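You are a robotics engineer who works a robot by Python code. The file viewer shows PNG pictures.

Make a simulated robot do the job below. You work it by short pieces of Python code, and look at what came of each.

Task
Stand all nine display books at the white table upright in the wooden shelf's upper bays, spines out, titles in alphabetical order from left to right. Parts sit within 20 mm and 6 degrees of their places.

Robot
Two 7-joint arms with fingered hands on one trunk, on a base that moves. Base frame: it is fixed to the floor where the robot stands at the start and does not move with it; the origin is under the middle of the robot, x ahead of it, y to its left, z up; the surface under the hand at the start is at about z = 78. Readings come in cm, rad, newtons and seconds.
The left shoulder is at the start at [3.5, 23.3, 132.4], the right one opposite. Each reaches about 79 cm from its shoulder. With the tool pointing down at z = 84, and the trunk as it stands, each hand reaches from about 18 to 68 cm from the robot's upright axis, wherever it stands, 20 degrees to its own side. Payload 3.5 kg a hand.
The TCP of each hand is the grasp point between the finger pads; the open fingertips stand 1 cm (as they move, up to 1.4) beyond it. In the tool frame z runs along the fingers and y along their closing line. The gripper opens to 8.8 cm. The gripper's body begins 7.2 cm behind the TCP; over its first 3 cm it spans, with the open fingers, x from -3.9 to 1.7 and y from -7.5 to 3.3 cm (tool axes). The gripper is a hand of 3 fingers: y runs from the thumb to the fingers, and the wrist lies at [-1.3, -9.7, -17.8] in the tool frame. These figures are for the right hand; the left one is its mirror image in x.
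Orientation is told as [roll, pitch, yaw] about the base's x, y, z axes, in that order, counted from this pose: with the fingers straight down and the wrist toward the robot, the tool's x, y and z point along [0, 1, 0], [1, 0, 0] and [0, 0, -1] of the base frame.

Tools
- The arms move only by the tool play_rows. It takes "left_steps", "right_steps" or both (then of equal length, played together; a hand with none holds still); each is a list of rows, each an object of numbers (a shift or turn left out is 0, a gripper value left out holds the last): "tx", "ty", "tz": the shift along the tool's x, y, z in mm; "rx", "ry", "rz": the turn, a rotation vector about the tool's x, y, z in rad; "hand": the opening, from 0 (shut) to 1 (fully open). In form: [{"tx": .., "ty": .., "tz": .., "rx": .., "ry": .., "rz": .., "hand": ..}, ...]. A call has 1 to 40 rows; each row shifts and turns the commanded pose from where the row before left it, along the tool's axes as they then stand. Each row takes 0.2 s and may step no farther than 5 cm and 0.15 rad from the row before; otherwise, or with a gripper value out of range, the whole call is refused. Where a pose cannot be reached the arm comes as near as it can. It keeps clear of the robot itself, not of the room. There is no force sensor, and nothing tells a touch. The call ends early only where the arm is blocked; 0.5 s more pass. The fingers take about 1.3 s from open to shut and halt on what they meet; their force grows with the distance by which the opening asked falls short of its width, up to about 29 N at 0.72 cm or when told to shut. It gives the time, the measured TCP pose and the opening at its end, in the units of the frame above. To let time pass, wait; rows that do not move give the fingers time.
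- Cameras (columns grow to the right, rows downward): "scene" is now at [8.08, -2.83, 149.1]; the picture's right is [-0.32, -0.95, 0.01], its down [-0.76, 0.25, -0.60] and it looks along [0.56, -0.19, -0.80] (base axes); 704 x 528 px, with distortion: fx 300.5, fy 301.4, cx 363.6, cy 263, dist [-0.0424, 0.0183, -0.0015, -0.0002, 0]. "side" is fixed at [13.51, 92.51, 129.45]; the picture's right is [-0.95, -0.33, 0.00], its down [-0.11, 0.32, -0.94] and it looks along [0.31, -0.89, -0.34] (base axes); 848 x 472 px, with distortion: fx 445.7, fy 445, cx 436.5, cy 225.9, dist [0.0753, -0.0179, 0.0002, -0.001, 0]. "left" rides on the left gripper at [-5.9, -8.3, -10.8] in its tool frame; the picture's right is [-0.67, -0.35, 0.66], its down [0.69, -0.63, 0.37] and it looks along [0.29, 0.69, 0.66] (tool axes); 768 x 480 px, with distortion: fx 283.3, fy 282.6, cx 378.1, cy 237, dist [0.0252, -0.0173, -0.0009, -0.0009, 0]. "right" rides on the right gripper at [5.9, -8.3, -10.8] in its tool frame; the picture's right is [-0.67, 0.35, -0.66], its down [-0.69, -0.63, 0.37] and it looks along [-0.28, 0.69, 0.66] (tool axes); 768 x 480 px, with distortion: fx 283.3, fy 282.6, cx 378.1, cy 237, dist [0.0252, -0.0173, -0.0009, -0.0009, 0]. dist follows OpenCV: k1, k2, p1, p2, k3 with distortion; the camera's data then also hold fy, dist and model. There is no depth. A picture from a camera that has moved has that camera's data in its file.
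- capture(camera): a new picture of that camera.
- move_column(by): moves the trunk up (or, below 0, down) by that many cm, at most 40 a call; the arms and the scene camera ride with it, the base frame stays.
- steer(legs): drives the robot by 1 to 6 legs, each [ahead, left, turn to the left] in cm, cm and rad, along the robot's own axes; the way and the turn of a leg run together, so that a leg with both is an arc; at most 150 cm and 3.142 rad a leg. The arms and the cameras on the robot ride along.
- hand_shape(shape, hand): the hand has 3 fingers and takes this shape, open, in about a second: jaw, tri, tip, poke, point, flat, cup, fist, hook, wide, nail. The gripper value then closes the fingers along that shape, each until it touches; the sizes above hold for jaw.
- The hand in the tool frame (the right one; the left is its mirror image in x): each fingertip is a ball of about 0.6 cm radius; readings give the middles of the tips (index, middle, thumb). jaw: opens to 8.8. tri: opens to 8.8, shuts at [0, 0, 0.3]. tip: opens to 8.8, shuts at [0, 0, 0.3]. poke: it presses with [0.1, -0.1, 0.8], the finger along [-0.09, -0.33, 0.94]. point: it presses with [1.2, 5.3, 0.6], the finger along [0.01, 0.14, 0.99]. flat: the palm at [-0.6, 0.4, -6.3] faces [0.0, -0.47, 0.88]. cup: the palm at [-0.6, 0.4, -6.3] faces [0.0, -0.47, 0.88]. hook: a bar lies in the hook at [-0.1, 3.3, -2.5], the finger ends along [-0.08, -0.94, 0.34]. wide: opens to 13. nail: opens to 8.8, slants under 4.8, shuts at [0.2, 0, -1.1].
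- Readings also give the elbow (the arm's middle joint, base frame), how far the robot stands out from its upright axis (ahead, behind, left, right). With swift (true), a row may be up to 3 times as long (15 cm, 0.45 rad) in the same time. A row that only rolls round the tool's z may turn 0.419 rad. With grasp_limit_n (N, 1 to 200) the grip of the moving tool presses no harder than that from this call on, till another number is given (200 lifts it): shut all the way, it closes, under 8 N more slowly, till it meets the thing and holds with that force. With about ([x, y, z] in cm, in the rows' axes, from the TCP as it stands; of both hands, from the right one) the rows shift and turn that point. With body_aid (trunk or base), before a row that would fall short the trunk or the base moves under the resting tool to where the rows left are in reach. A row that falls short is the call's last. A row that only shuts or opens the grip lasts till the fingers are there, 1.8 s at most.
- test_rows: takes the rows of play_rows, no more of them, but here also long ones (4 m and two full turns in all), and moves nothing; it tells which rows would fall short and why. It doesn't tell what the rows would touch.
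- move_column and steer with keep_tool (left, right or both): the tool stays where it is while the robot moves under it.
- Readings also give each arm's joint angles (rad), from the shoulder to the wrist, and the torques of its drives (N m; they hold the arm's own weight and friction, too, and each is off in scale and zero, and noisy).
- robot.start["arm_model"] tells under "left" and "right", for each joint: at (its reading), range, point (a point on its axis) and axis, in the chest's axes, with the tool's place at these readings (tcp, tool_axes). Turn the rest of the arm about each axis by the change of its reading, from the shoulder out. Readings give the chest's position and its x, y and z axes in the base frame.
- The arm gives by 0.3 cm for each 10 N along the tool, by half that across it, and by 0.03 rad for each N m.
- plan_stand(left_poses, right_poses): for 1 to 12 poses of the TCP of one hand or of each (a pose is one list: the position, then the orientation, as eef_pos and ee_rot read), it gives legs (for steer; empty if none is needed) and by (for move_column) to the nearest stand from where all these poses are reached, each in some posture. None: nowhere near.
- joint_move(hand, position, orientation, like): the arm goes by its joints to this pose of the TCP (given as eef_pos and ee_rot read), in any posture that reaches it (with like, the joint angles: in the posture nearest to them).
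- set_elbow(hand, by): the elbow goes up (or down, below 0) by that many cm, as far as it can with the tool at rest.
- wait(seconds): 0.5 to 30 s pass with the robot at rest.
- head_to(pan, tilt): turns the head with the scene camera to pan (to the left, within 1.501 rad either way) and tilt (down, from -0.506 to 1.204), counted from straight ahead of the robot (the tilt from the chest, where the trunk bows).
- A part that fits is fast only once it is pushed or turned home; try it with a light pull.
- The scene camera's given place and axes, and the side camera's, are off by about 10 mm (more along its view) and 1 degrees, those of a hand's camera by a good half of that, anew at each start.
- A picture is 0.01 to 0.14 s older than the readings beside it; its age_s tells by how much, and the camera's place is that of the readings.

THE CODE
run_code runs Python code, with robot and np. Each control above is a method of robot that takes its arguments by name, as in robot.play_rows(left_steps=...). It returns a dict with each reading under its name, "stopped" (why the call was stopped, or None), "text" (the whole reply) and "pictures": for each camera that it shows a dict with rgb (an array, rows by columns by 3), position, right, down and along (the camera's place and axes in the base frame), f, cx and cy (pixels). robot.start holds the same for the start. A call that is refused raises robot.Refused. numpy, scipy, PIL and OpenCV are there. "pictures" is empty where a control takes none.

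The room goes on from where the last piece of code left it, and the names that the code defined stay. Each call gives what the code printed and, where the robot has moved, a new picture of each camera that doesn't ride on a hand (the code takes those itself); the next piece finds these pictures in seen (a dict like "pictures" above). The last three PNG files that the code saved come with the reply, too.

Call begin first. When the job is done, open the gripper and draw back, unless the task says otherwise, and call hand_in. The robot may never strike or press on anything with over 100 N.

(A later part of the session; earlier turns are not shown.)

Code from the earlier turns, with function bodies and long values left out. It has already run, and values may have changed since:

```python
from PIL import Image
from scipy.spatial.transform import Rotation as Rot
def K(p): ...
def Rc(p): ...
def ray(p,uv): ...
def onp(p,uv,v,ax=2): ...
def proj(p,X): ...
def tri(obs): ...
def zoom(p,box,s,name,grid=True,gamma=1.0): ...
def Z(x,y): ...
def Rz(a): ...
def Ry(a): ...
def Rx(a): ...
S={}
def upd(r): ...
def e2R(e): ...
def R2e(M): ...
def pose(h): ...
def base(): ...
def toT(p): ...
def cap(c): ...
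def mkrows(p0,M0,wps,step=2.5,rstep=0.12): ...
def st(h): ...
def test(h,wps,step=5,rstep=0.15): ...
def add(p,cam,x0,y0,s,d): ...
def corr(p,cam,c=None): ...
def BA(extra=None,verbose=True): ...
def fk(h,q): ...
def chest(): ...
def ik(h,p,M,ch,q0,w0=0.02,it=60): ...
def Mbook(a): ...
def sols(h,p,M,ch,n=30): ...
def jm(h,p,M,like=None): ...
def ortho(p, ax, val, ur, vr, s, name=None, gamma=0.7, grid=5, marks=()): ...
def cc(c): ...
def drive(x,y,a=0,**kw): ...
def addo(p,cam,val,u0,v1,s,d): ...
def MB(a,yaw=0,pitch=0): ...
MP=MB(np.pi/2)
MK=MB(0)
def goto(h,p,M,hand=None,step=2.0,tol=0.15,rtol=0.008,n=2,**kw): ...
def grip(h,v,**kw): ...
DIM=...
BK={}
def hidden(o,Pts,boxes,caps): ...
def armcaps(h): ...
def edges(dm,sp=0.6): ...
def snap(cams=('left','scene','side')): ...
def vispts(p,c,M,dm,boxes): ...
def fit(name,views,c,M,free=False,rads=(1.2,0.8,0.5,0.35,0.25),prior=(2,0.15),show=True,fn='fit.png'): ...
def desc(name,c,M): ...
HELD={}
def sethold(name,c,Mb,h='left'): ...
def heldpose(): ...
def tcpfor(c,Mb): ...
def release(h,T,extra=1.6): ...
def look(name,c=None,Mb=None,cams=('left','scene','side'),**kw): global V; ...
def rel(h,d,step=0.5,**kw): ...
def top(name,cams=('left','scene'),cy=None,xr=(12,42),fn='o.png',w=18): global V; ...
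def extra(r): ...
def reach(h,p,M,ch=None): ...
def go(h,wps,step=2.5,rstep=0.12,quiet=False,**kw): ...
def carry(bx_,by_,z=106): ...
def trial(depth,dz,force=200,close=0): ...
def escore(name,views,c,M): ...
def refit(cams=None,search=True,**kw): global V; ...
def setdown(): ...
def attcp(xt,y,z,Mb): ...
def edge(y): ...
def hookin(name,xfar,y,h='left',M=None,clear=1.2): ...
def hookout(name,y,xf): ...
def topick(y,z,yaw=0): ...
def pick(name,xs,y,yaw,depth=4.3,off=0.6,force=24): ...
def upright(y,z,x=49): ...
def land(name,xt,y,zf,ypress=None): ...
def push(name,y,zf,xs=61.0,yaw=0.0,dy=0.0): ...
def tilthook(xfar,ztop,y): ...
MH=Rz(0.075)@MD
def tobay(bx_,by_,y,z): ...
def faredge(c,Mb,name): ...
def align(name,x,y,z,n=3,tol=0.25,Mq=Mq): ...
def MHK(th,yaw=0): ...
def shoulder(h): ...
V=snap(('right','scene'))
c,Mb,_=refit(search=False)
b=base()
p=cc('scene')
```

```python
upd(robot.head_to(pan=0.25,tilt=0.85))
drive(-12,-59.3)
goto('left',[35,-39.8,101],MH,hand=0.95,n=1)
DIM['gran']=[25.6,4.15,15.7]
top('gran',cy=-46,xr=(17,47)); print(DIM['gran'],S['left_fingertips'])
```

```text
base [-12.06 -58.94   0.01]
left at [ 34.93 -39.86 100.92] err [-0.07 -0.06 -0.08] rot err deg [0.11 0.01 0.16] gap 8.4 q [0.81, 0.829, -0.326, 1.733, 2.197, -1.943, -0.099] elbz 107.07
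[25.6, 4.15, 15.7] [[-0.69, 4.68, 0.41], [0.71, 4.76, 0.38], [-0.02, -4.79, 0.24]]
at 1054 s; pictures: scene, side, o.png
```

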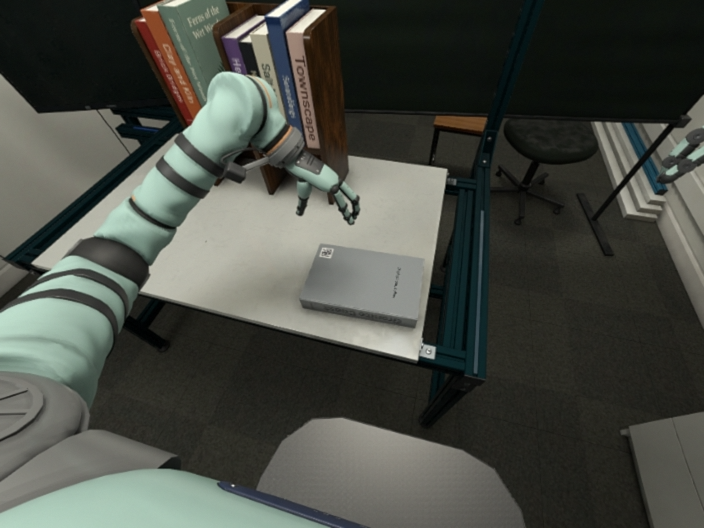

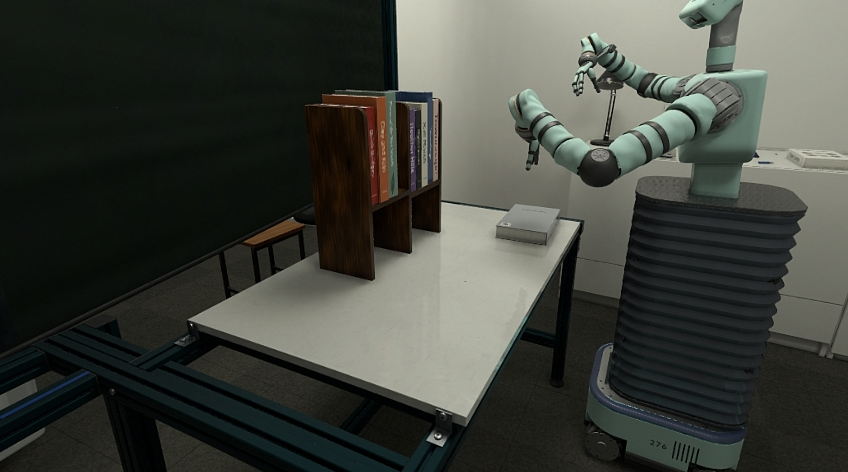

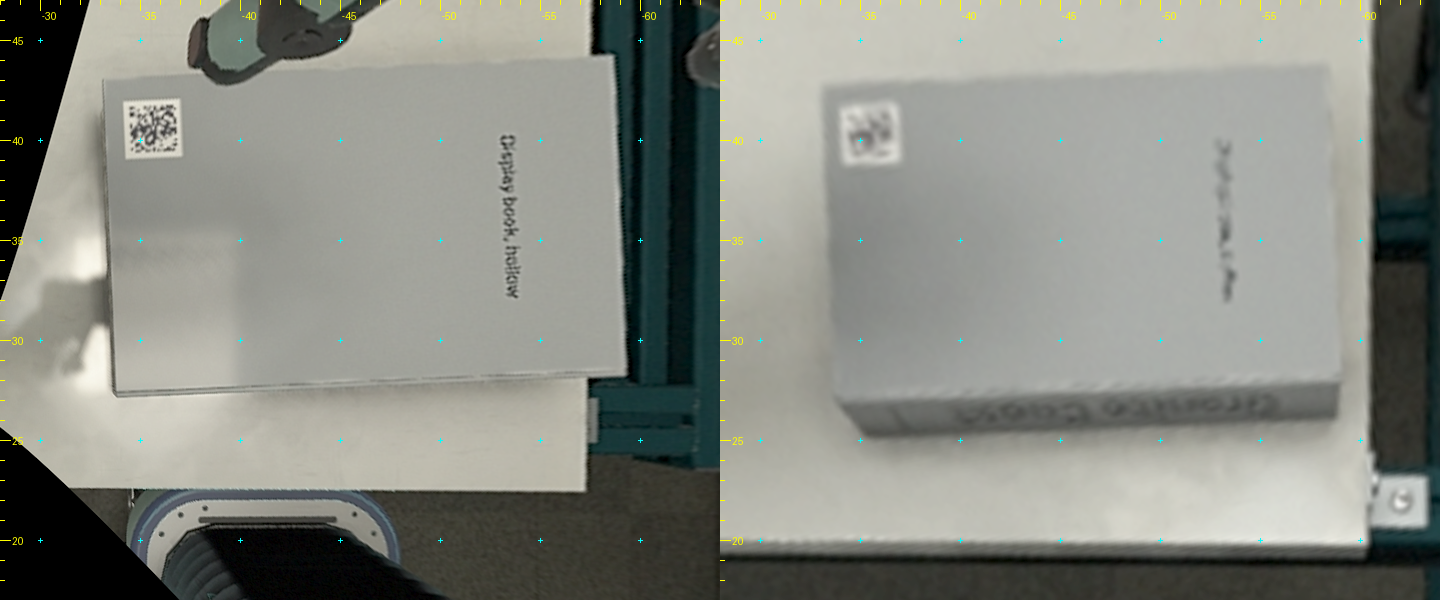

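```python
DIM['gran']=[25.45,4.15,15.9]
hookin('gran',44.0,-46.1)
hookout('gran',-46.1,32.5)
```

```text
left at [ 46.46 -46.2   84.47] err [-0.04 -0.1  -0.03] rot err deg [0.32 0.31 0.1 ] gap 8.4 q [0.991, 0.346, -0.351, 0.81, 1.71, -1.674, -0.778] elbz 104.22
left at [ 46.49 -46.17  79.81] err [-0.01 -0.07 -0.09] rot err deg [-0.1  -0.24  0.16] gap 8.4 q [1.004, 0.288, -0.337, 0.609, 1.656, -1.55, -0.988] elbz 104.22
end [ 32.35 -46.23  80.1 ]
at 1076 s; pictures: scene, side, o.png
```

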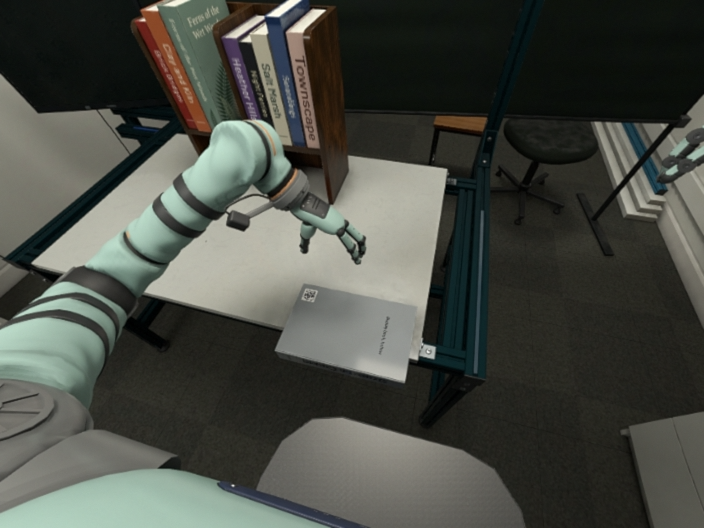

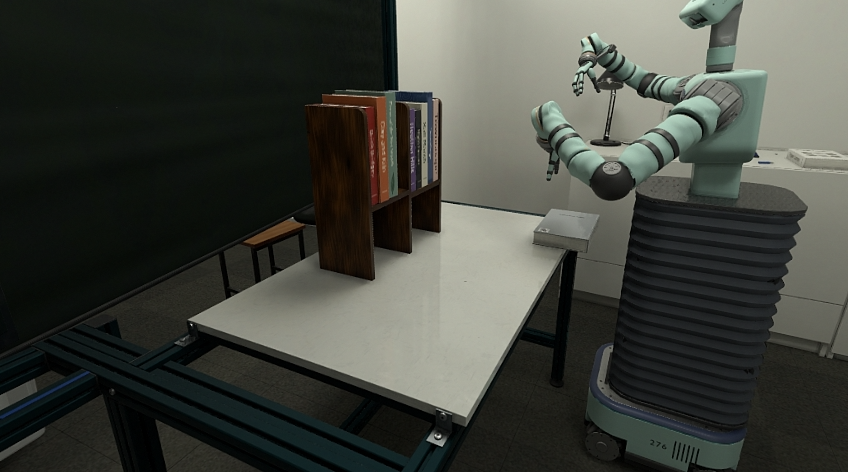

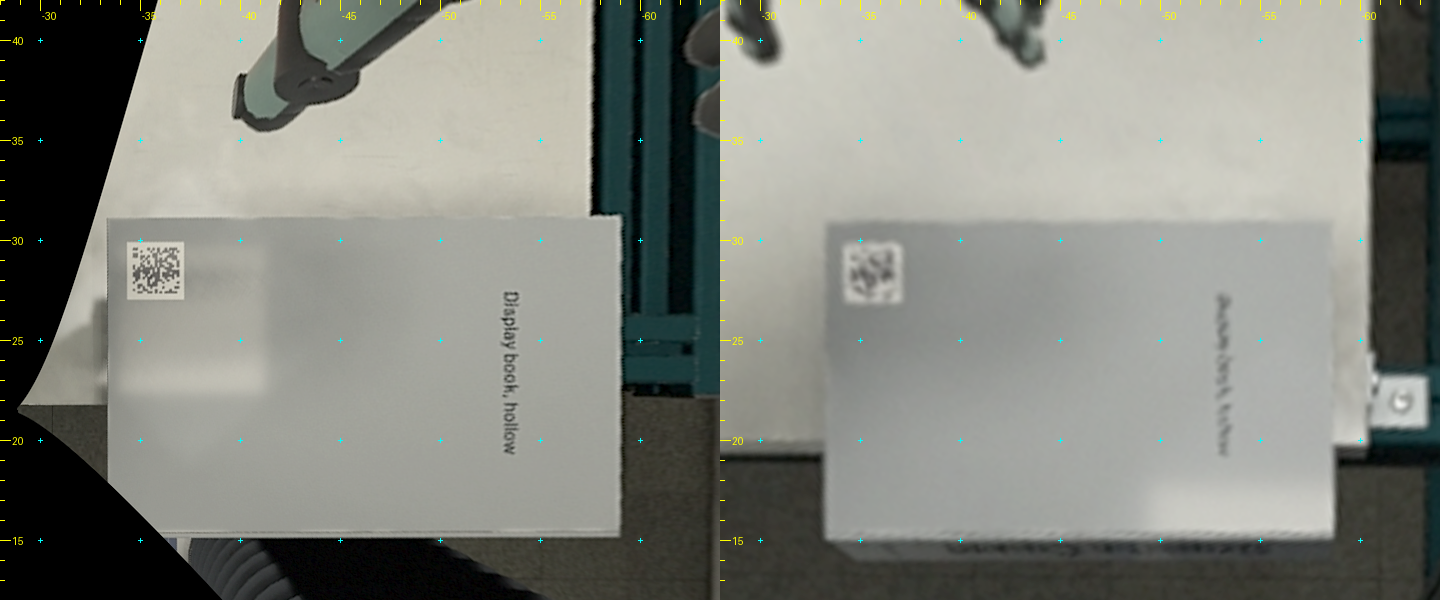

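```python
BK['gran']=(np.array([23.1,-46.1,80.12]),MK)
topick(-46.9,80.15)
c,Mb,dm=look('gran',rads=(0.5,0.3,0.2)); print(dm)
ortho(V[0],0,15.15,(-30,-62),(74,86),35,'a.png')
```

```text
base [-36.08 -62.62  -0.  ]
left at [ 12.44 -46.92  80.09] err [-0.06 -0.02 -0.06] rot err deg [-0.1   0.12 -0.25] gap 6.83 q [0.468, 0.648, -1.07, 1.824, 0.082, -1.321, -1.36] elbz 96.47
gran c [ 23.07 -46.07  79.97] dims [25.45  4.15 15.9 ] n [158, 206, 219] medres 0.28
 gran: lean(top right+) 89.9 pitch(top in+) -0.3 yaw 0.3; min [ 15.11 -58.8   77.87] max [ 31.03 -33.34  82.07]
[25.45  4.15 15.9 ]
at 1090 s; pictures: scene, side, a.png
```

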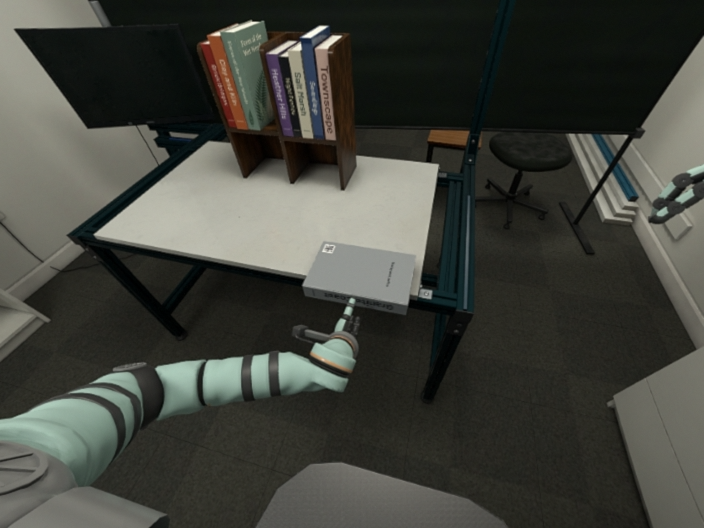

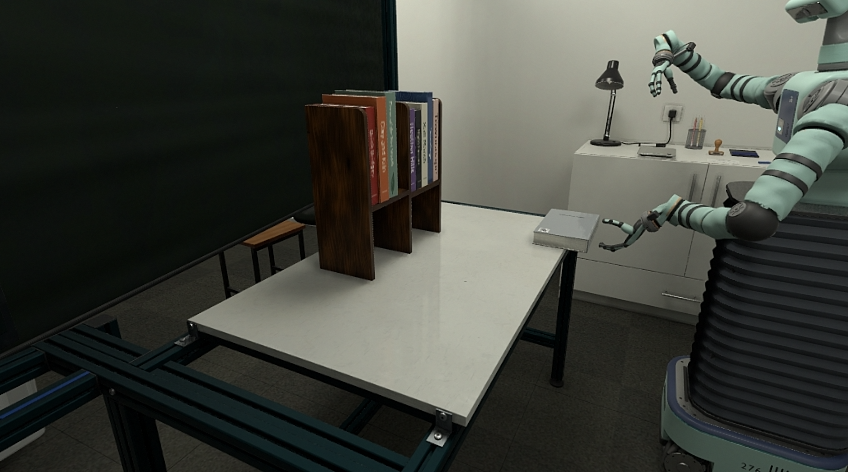

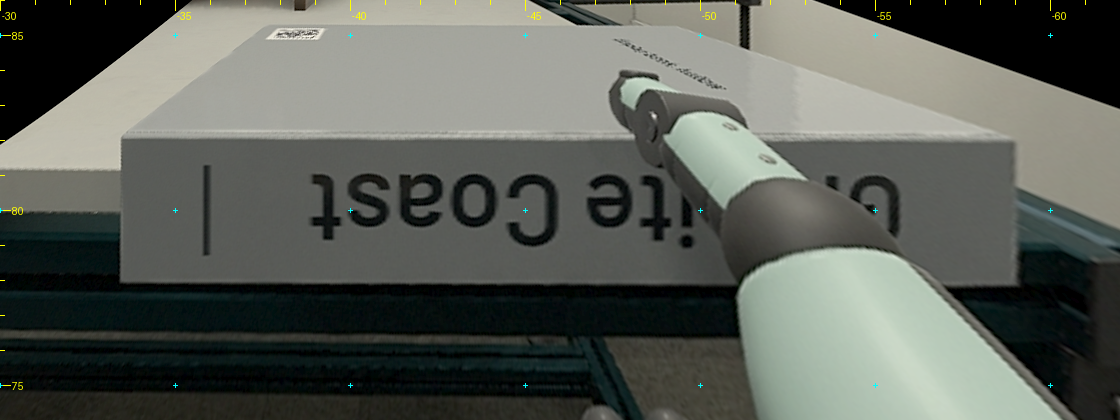

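```python
pick('gran',15.13,-46.1,0.004,depth=4.8,off=0.9,force=26)
```

```text
left at [ 13.36 -47.    80.01] err [-0.07  0.01 -0.11] rot err deg [-0.01  0.16  0.25] gap 6.83 q [0.487, 0.623, -1.061, 1.787, 0.096, -1.326, -1.361] elbz 96.42
left at [ 19.98 -47.08  80.22] err [ 0.05 -0.1   0.09] rot err deg [-0.33  0.04 -0.25] gap 6.83 q [0.635, 0.585, -1.058, 1.573, 0.157, -1.169, -1.426] elbz 97.93
gap 3.39 [[-0.73, 2.52, 0.27], [0.8, 2.66, 0.28], [0.0, -2.3, 0.28]] None [ 19.99 -47.05  80.23]
 in hand t [-0.99  0.1   3.09] rot [ 0.03 -0.42  0.45]
gran c [ 22.96 -46.07  82.31] dims [25.45  4.15 15.9 ] n [133, 169, 174] medres 0.25
 scores [np.float64(29.4)]
 gran: lean(top right+) 89.5 pitch(top in+) -0.0 yaw -0.4; min [ 14.92 -58.85  80.04] max [ 31.   -33.28  84.58]
 in hand t [-1.07  0.43  3.08] rot [-0.65  0.28 -0.11]
[[-0.68, 2.6, 0.23], [0.8, 2.66, 0.28], [0.0, -2.3, 0.28]]
at 1100 s; pictures: scene, side
```

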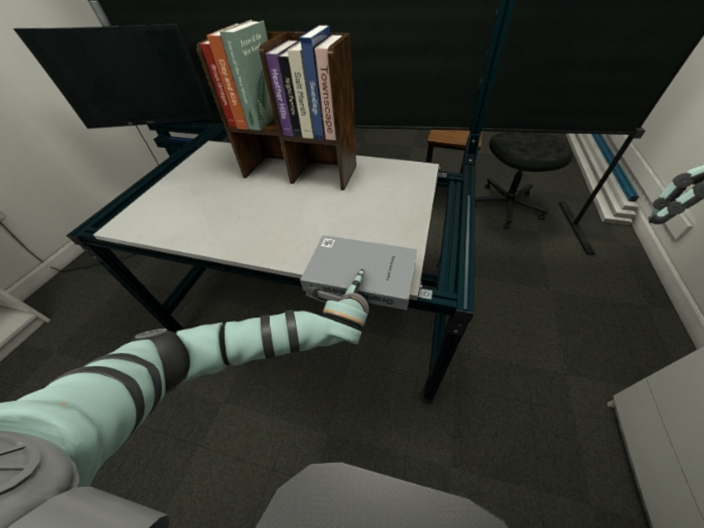

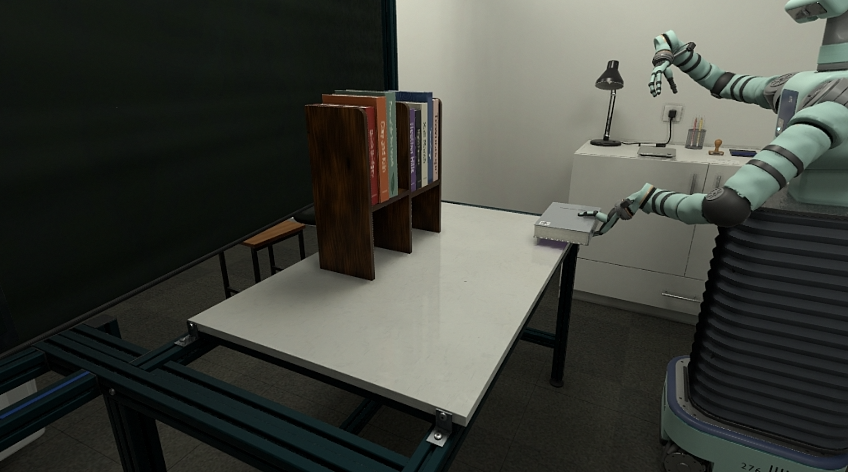

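```python
carry(-7,-20)
upd(robot.head_to(pan=0.25,tilt=0.55))
go('left',[tcpfor([47.8,-6.9,112.1],MB(0))],step=1.5,quiet=True)
el=S['left_elbow'][2]; upd(robot.set_elbow(hand='left',by=float(min(-1,96-el)))); st('left')
upright(-6.9,112.1,x=47.8)
```

```text
base [-21.56 -41.5   -0.01]
base [ -7.12 -20.33   0.01]
left p [ 43.96  -2.46 105.97] x [ 0.01 -1.    0.01] y [ 0.   -0.01 -1.  ] z [1.   0.01 0.  ] gap 3.29 q [0.798, 0.817, -0.688, 2.313, 1.016, -2.044, -1.318] elb [ 17.92  22.07 105.42]
left p [ 44.67  -8.11 112.45] x [-0. -1. -0.] y [ 0.01  0.   -1.  ] z [ 1.   -0.    0.01] gap 3.29 q [0.726, -0.035, -0.241, 2.22, 0.744, -2.506, -1.857] elb [17.19 -0.25 96.5 ]
left p [ 44.57  -6.26 112.9 ] x [-0.07 -0.01  1.  ] y [ 0.01 -1.   -0.  ] z [1.   0.01 0.07] gap 3.22 q [0.36, 0.237, -0.042, 2.283, 0.976, -1.03, -1.513] elb [ 8.21 10.41 91.62]
gran c [ 47.54  -6.21 111.75] dims [25.45  4.15 15.9 ] n [137, 182, 161] medres 0.26
 scores [np.float64(28.9), np.float64(28.8), np.float64(28.4)]
 gran: lean(top right+) 1.3 pitch(top in+) 4.4 yaw -0.0; min [38.62 -8.63 98.4 ] max [ 56.46  -3.79 125.09]
 in hand t [-1.37 -0.02  2.87] rot [-0.75 -8.67  1.02]
[[-0.85, 2.46, 0.33], [0.79, 2.54, 0.27], [0.03, -2.24, 0.3]]
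at 1126 s; pictures: scene, side, fit.png
```

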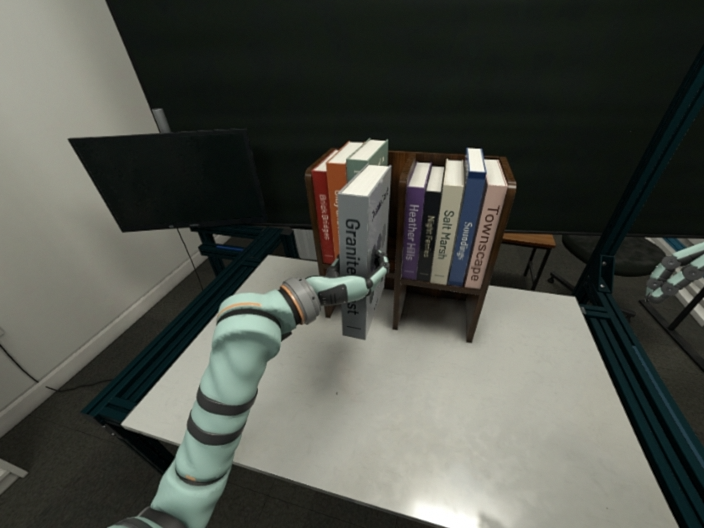

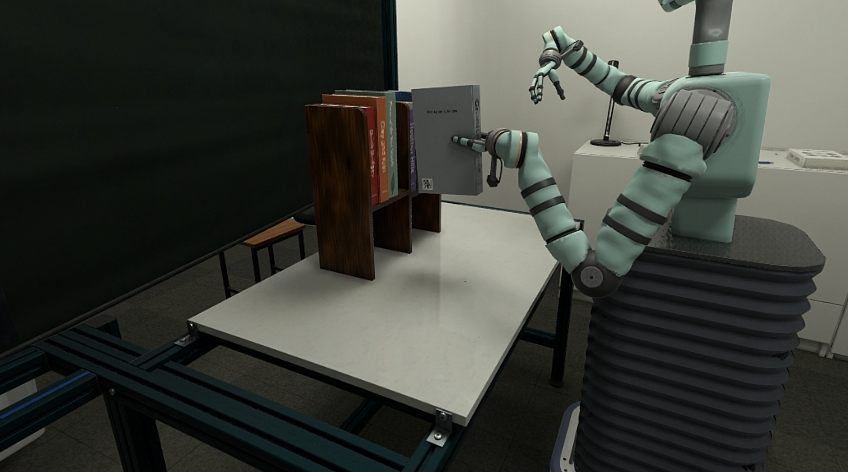

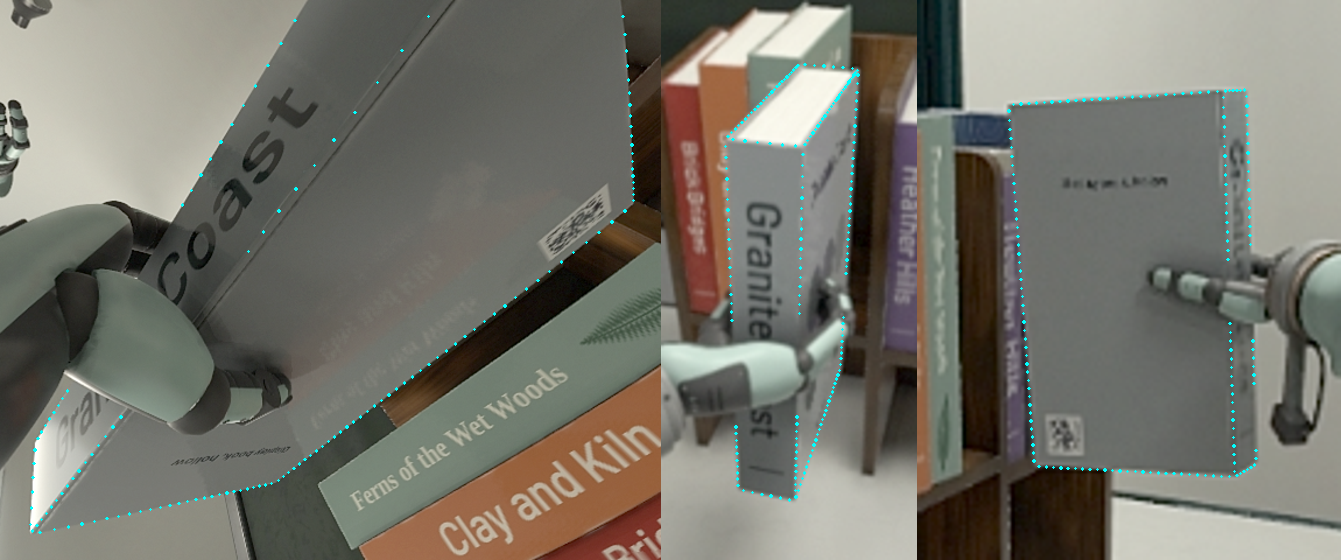

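```python
rv=Rot.from_matrix(HELD['R']).as_rotvec(); rv[2]*=0.4; HELD['R']=Rot.from_rotvec(rv).as_matrix()
print(align('gran',50.0,-6.8,111.9,n=1))
Image.fromarray(np.hstack([np.array(ortho(v,0,60.4,(10,-14),(92,126),22)) for v in V[:2]])).save('a.png')
```

```text
gran c [ 50.13  -6.97 112.1 ] dims [25.45  4.15 15.9 ] n [138, 189, 196] medres 0.3
 scores [np.float64(29.4), np.float64(29.4), np.float64(29.3)]
 gran: lean(top right+) -0.4 pitch(top in+) 3.1 yaw -0.5; min [41.48 -9.25 98.95] max [ 58.78  -4.69 125.25]
 in hand t [-1.53  0.05  2.89] rot [-1.22 -9.22  0.37]
   far top [ 58.75  -6.99 124.38] far bottom [57.39 -7.18 98.97]
True
at 1130 s; pictures: scene, side, fit.png, a.png
```

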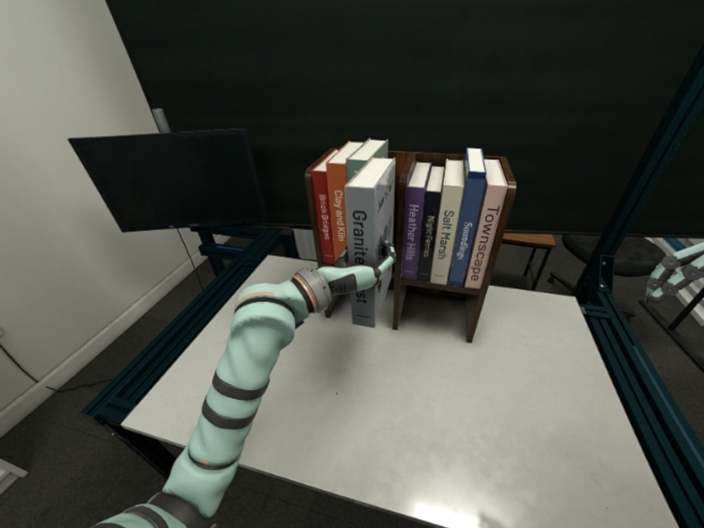

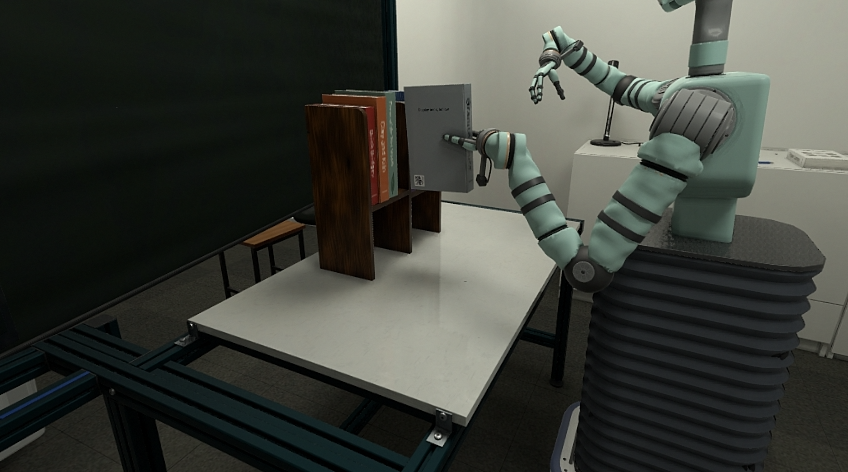

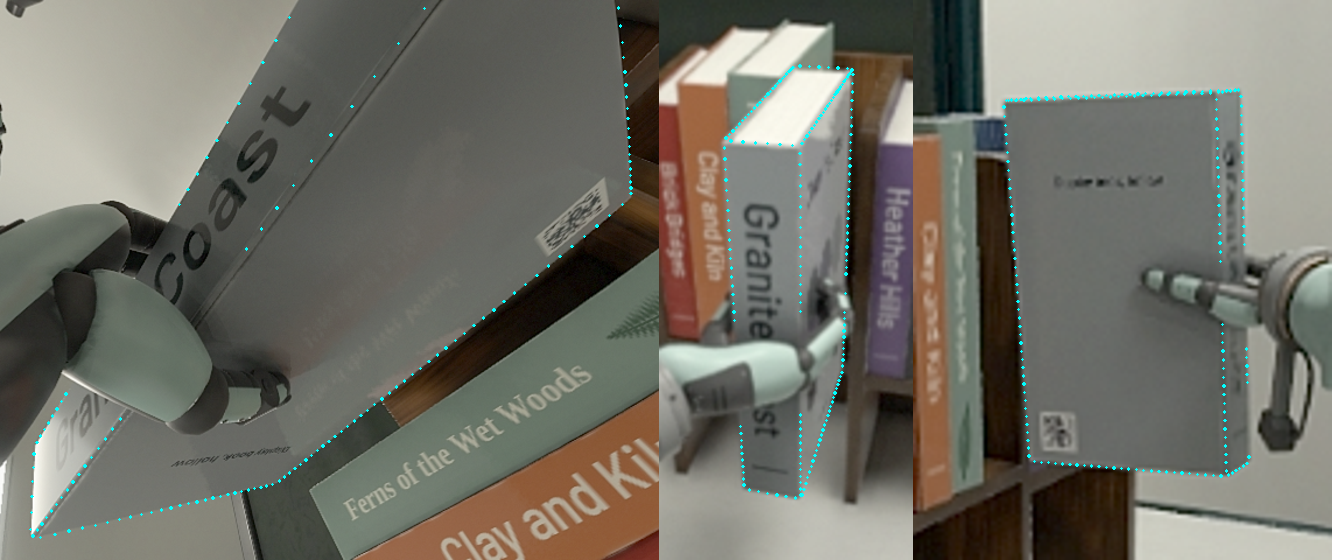

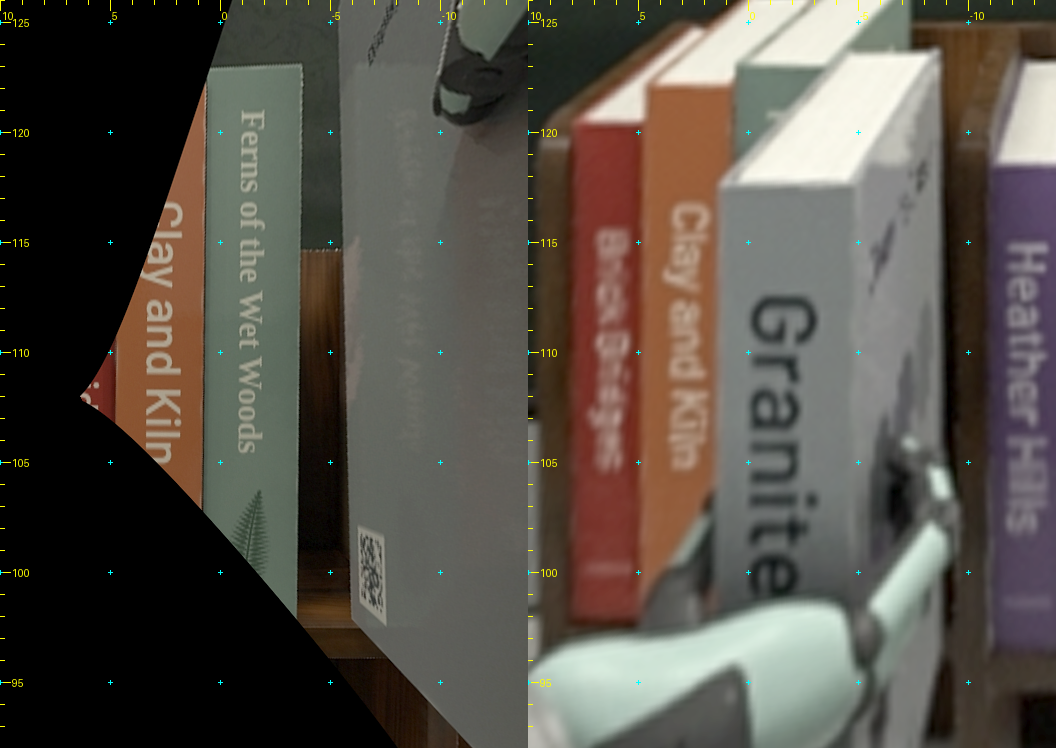

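```python
p,M=pose('left')
go('left',[(p+[0.5,0.45,0],M),(p+[5,0.45,0],M)],step=0.3,quiet=True); st('left')
c,Mb,_=refit(search=False); print(faredge(c,Mb,'gran'),S['left_joint torques'])
```

```text
left p [ 52.2   -6.51 113.18] x [-0.11  0.01  0.99] y [ 0.01 -1.    0.01] z [0.99 0.01 0.11] gap 3.22 q [0.522, 0.272, -0.049, 1.986, 1.028, -0.838, -1.681] elb [12.74 10.56 94.52]
gran c [ 55.02  -6.45 112.04] dims [25.45  4.15 15.9 ] n [125, 187, 146] medres 0.27
 scores [np.float64(28.4)]
 gran: lean(top right+) -0.3 pitch(top in+) 3.6 yaw -0.3; min [46.27 -8.68 98.84] max [ 63.77  -4.22 125.25]
 in hand t [-1.43 -0.06  2.69] rot [-1.04 -9.72  0.51]
(array([ 63.75,  -6.47, 124.25]), array([62.16, -6.6 , 98.85])) [11.06, 1.35, 2.13, 6.66, 0.04, 0.86, -0.03]
at 1136 s; pictures: scene, side, fit.png
```

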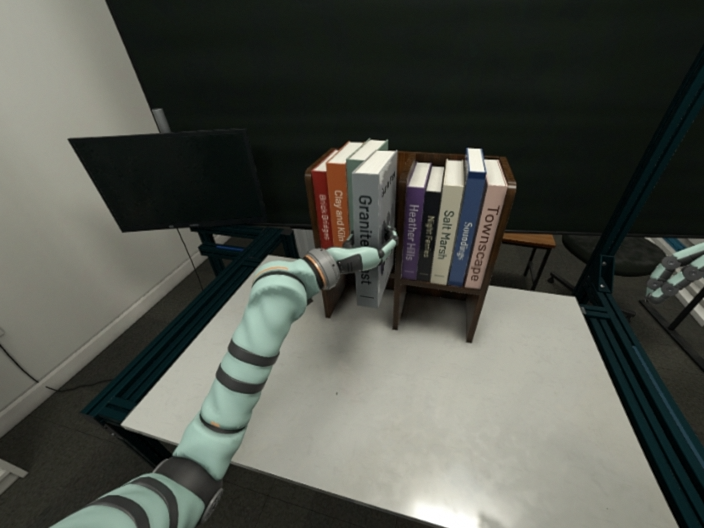

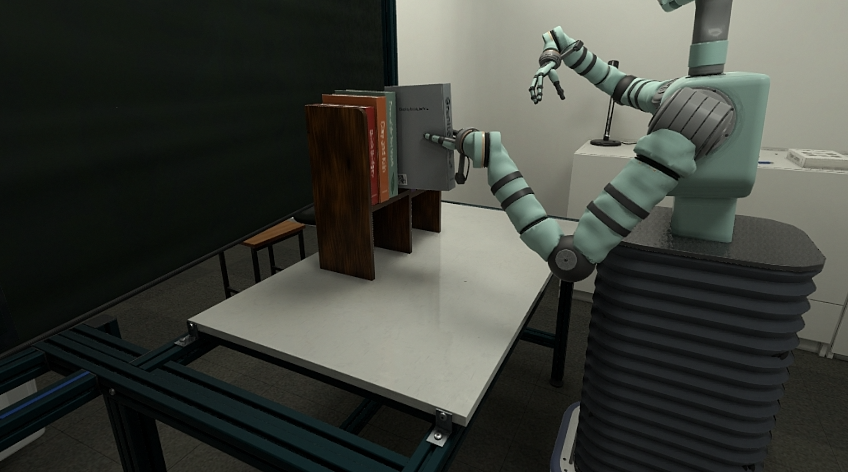

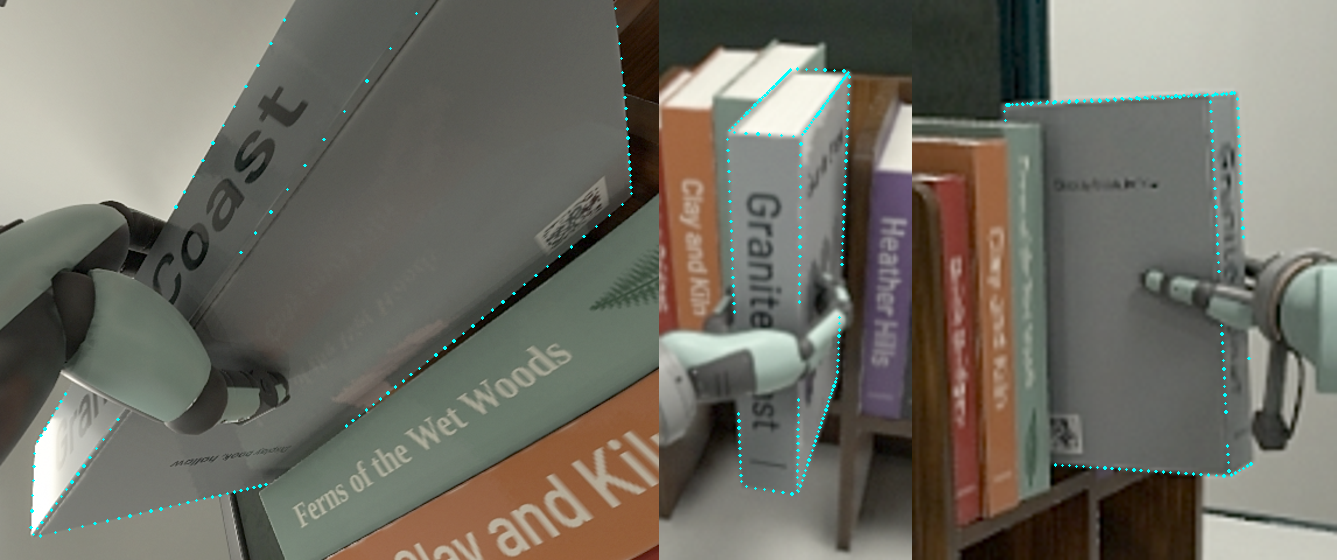

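```python
go('left',[attcp(57.0,-6.6,111.3,Ry(0.03)@MP),attcp(59.15,-6.6,110.9,Ry(0.01)@MP)],step=0.3,rstep=0.02,quiet=True); st('left')
c,Mb,_=refit(search=False); print(faredge(c,Mb,'gran'),S['left_joint torques'],DIM['fern'])
ortho(V[1],2,97.32+DIM['fern'][0],(10,-12),(52,80),36,'a.png')
```

```text
left p [ 59.13  -6.54 111.75] x [-0.16  0.    0.99] y [ 0.01 -1.    0.01] z [0.99 0.01 0.16] gap 3.16 q [0.658, 0.316, -0.101, 1.658, 1.182, -0.595, -2.0] elb [16.6  10.85 96.77]
gran c [ 62.    -6.48 110.63] dims [25.45  4.15 15.9 ] n [64, 160, 111] medres 0.34
 scores [np.float64(26.8)]
 gran: lean(top right+) 0.2 pitch(top in+) 2.4 yaw -0.1; min [53.5  -8.65 97.58] max [ 70.5   -4.31 123.69]
 in hand t [-1.56 -0.04  2.65] rot [ -1.1  -11.69   0.44]
(array([ 70.49,  -6.57, 123.01]), array([69.4 , -6.5 , 97.58])) [12.95, 2.36, 2.69, 6.67, 0.2, 0.9, -0.1] [25.8, 4.3, 15.3]
at 1144 s; pictures: scene, side, fit.png, a.png
```

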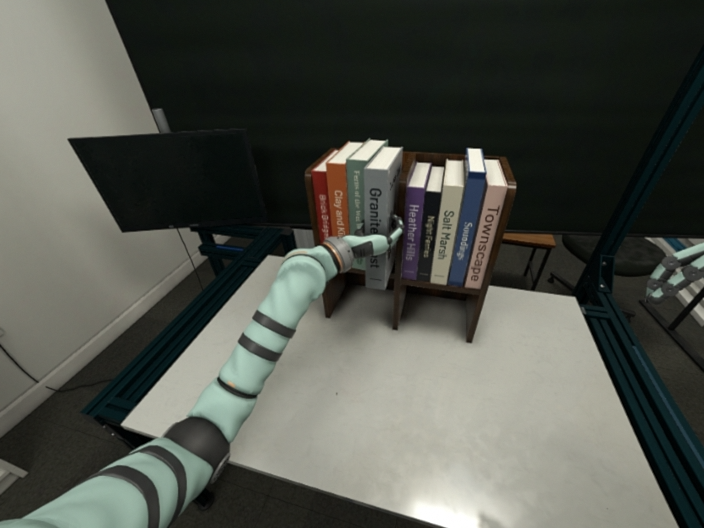

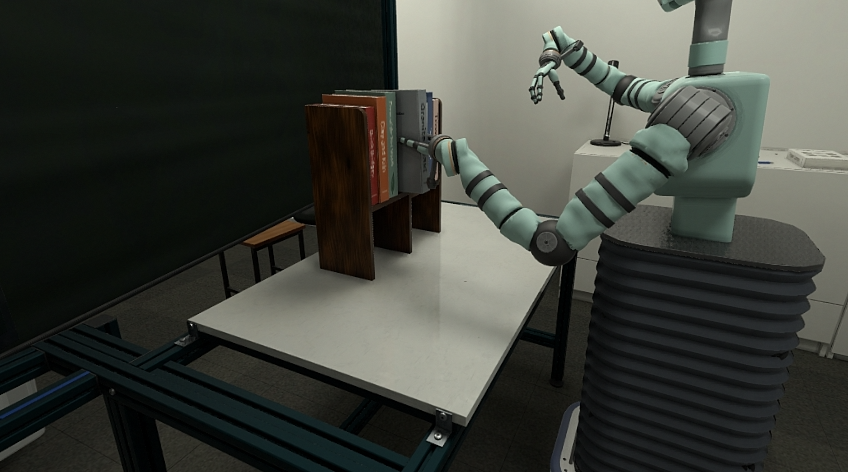

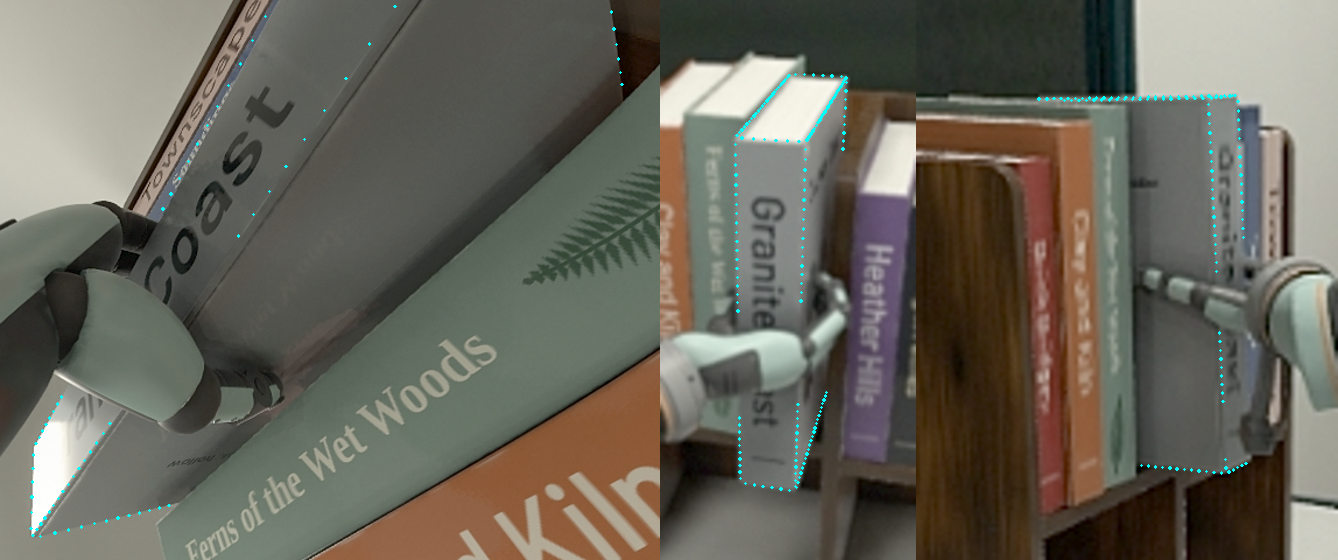

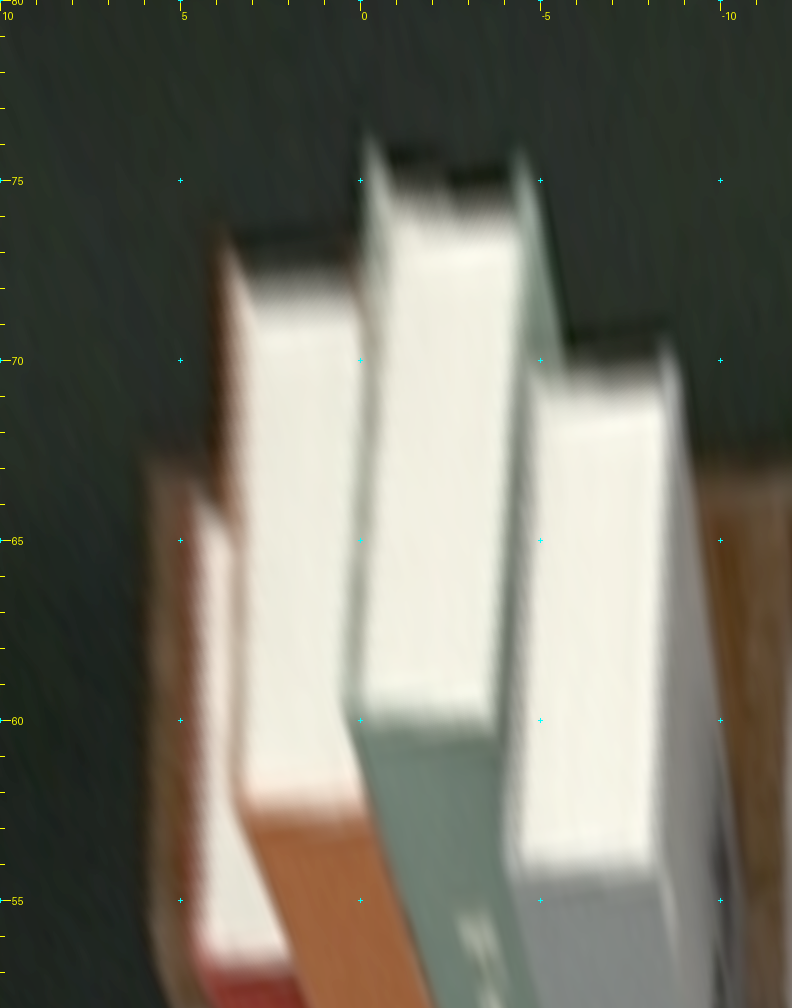

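```python
go('left',[attcp(59.1,-6.4,110.9,Rz(0.02)@MP)],step=0.3,rstep=0.015,quiet=True)
go('left',[attcp(59.1,-5.75,110.8,Rz(0.025)@MP)],step=0.15,rstep=0.01,quiet=True); st('left')
H0=dict(HELD)
c,Mb,_=refit(search=False); print(faredge(c,Mb,'gran'),S['left_joint torques'])
ortho(V[1],2,97.32+DIM['fern'][0],(10,-12),(52,80),36,'a.png')
```

```text
left p [ 59.01  -5.77 111.96] x [-0.21  0.    0.98] y [ 0.04 -1.    0.01] z [0.98 0.04 0.2 ] gap 3.16 q [0.639, 0.311, -0.096, 1.655, 1.196, -0.531, -2.087] elb [16.25 10.83 96.47]
gran c [ 62.08  -5.77 110.98] dims [25.45  4.15 15.9 ] n [65, 183, 128] medres 0.3
 scores [np.float64(27.0)]
 gran: lean(top right+) 0.1 pitch(top in+) -0.2 yaw 0.7; min [54.07 -7.91 98.22] max [ 70.1   -3.63 123.74]
 in hand t [-1.59  0.12  2.81] rot [ -2.21 -11.59   0.65]
(array([ 69.98,  -5.74, 123.74]), array([70.08, -5.71, 98.29])) [12.87, 2.72, 3.03, 6.61, 0.13, 1.01, -0.05]
at 1150 s; pictures: scene, side, fit.png, a.png
```

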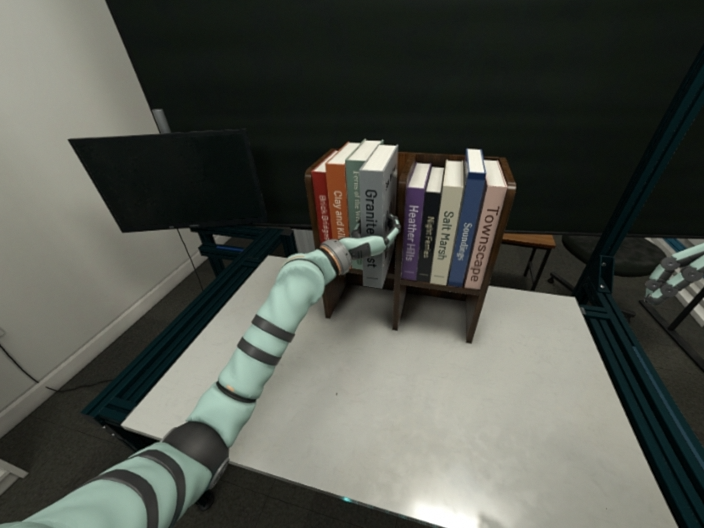

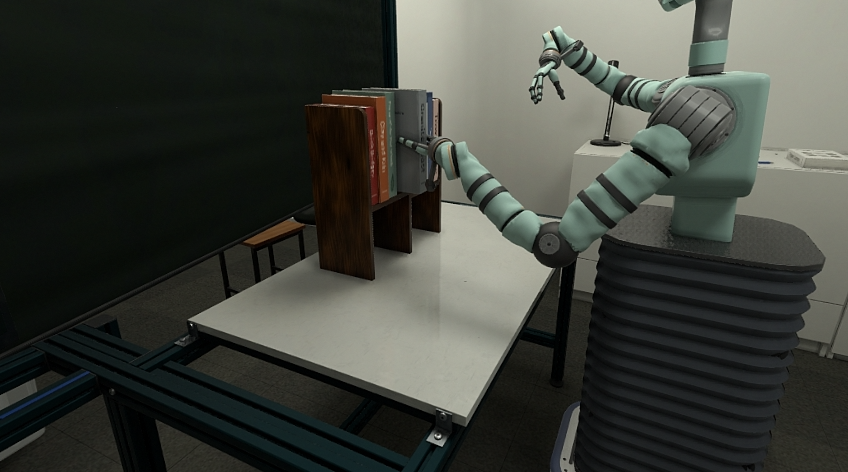

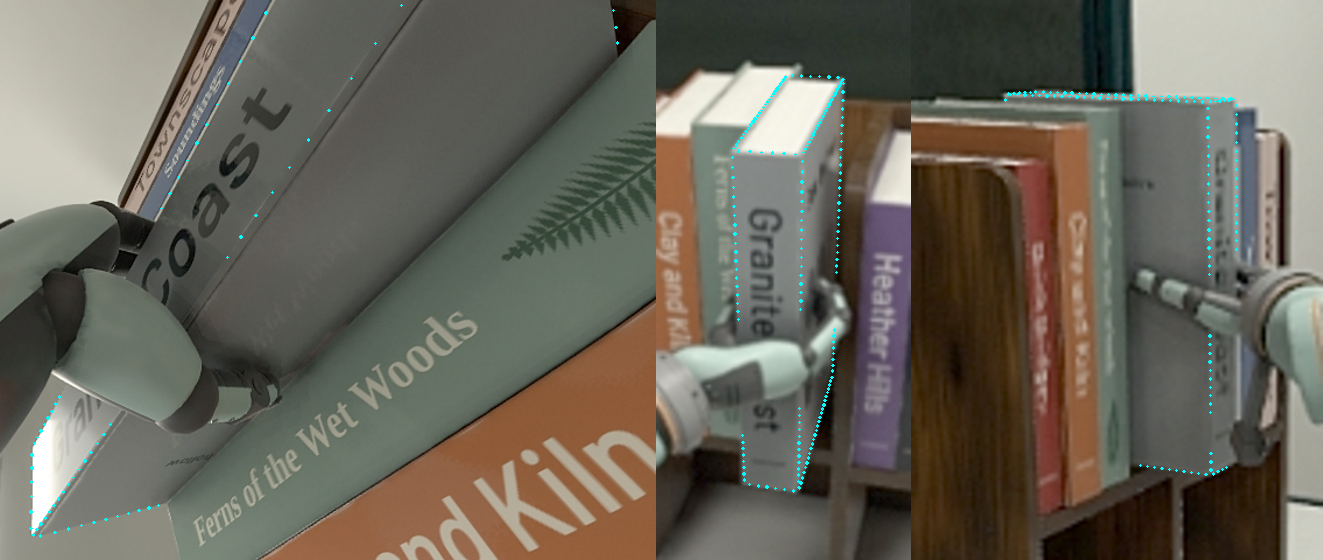

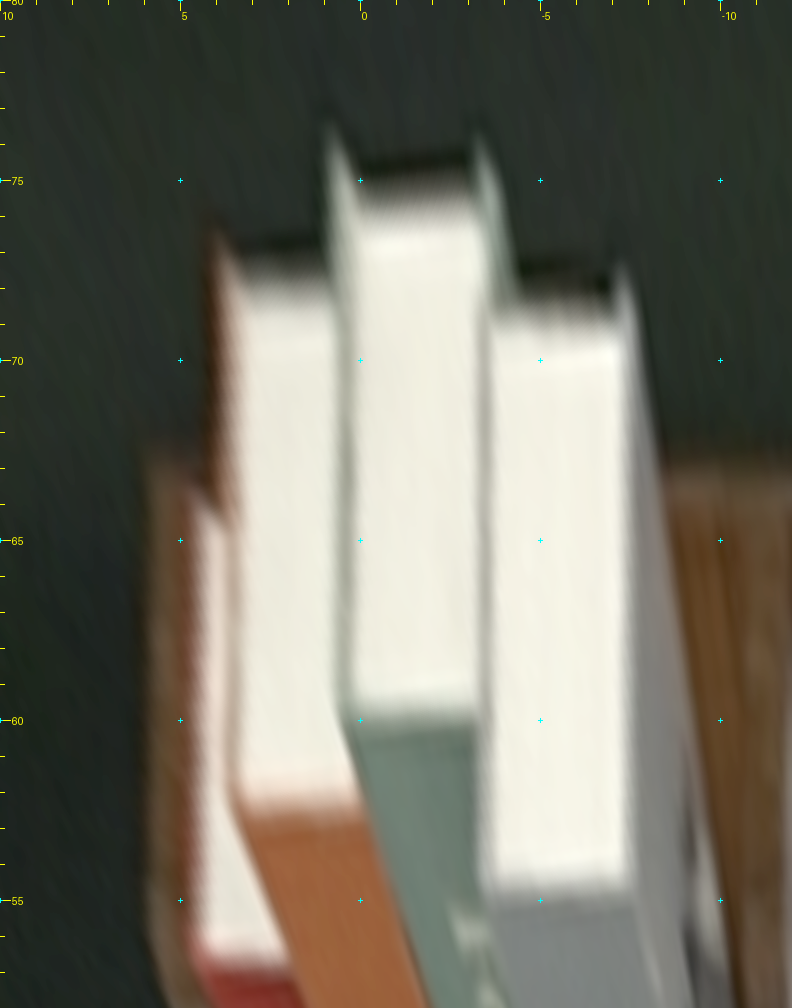

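```python
rv=Rot.from_matrix(HELD['R']).as_rotvec(); rv[0]=np.radians(-1.5); HELD['R']=Rot.from_rotvec(rv).as_matrix(); HELD['t'][1]=0.0
print(land('gran',59.15,-6.15,97.32))
ortho(V[1],2,97.32+DIM['fern'][0],(10,-12),(52,80),36,'a.png')
```

```text
left at [ 59.15  -6.27 111.09] err [ 0.   -0.07  0.05] rot err deg [-0.18 -0.01  0.05] gap 3.16 q [0.637, 0.316, -0.11, 1.635, 1.26, -0.522, -2.143] elbz 96.55
gran c [ 61.84  -6.24 110.02] dims [25.45  4.15 15.9 ] n [63, 164, 87] medres 0.52
 scores [np.float64(26.6)]
 gran: lean(top right+) -0.6 pitch(top in+) 1.6 yaw 0.5; min [53.53 -8.47 97.06] max [ 70.15  -4.02 122.98]
 in hand t [-1.59  0.01  2.42] rot [ -0.97 -13.21   0.31]
gap 6.13 [[-0.79, 3.92, 0.45], [0.71, 3.48, 0.4], [0.08, -3.56, 0.24]]
gran c [ 62.17  -6.38 109.88] dims [25.45  4.15 15.9 ] n [77, 159, 108] medres 0.36
 gran: lean(top right+) 0.9 pitch(top in+) -0.1 yaw 0.1; min [54.18 -8.68 97.1 ] max [ 70.16  -4.08 122.65]
True
at 1161 s; pictures: scene, side, fit0.png, fit.png, a.png
```

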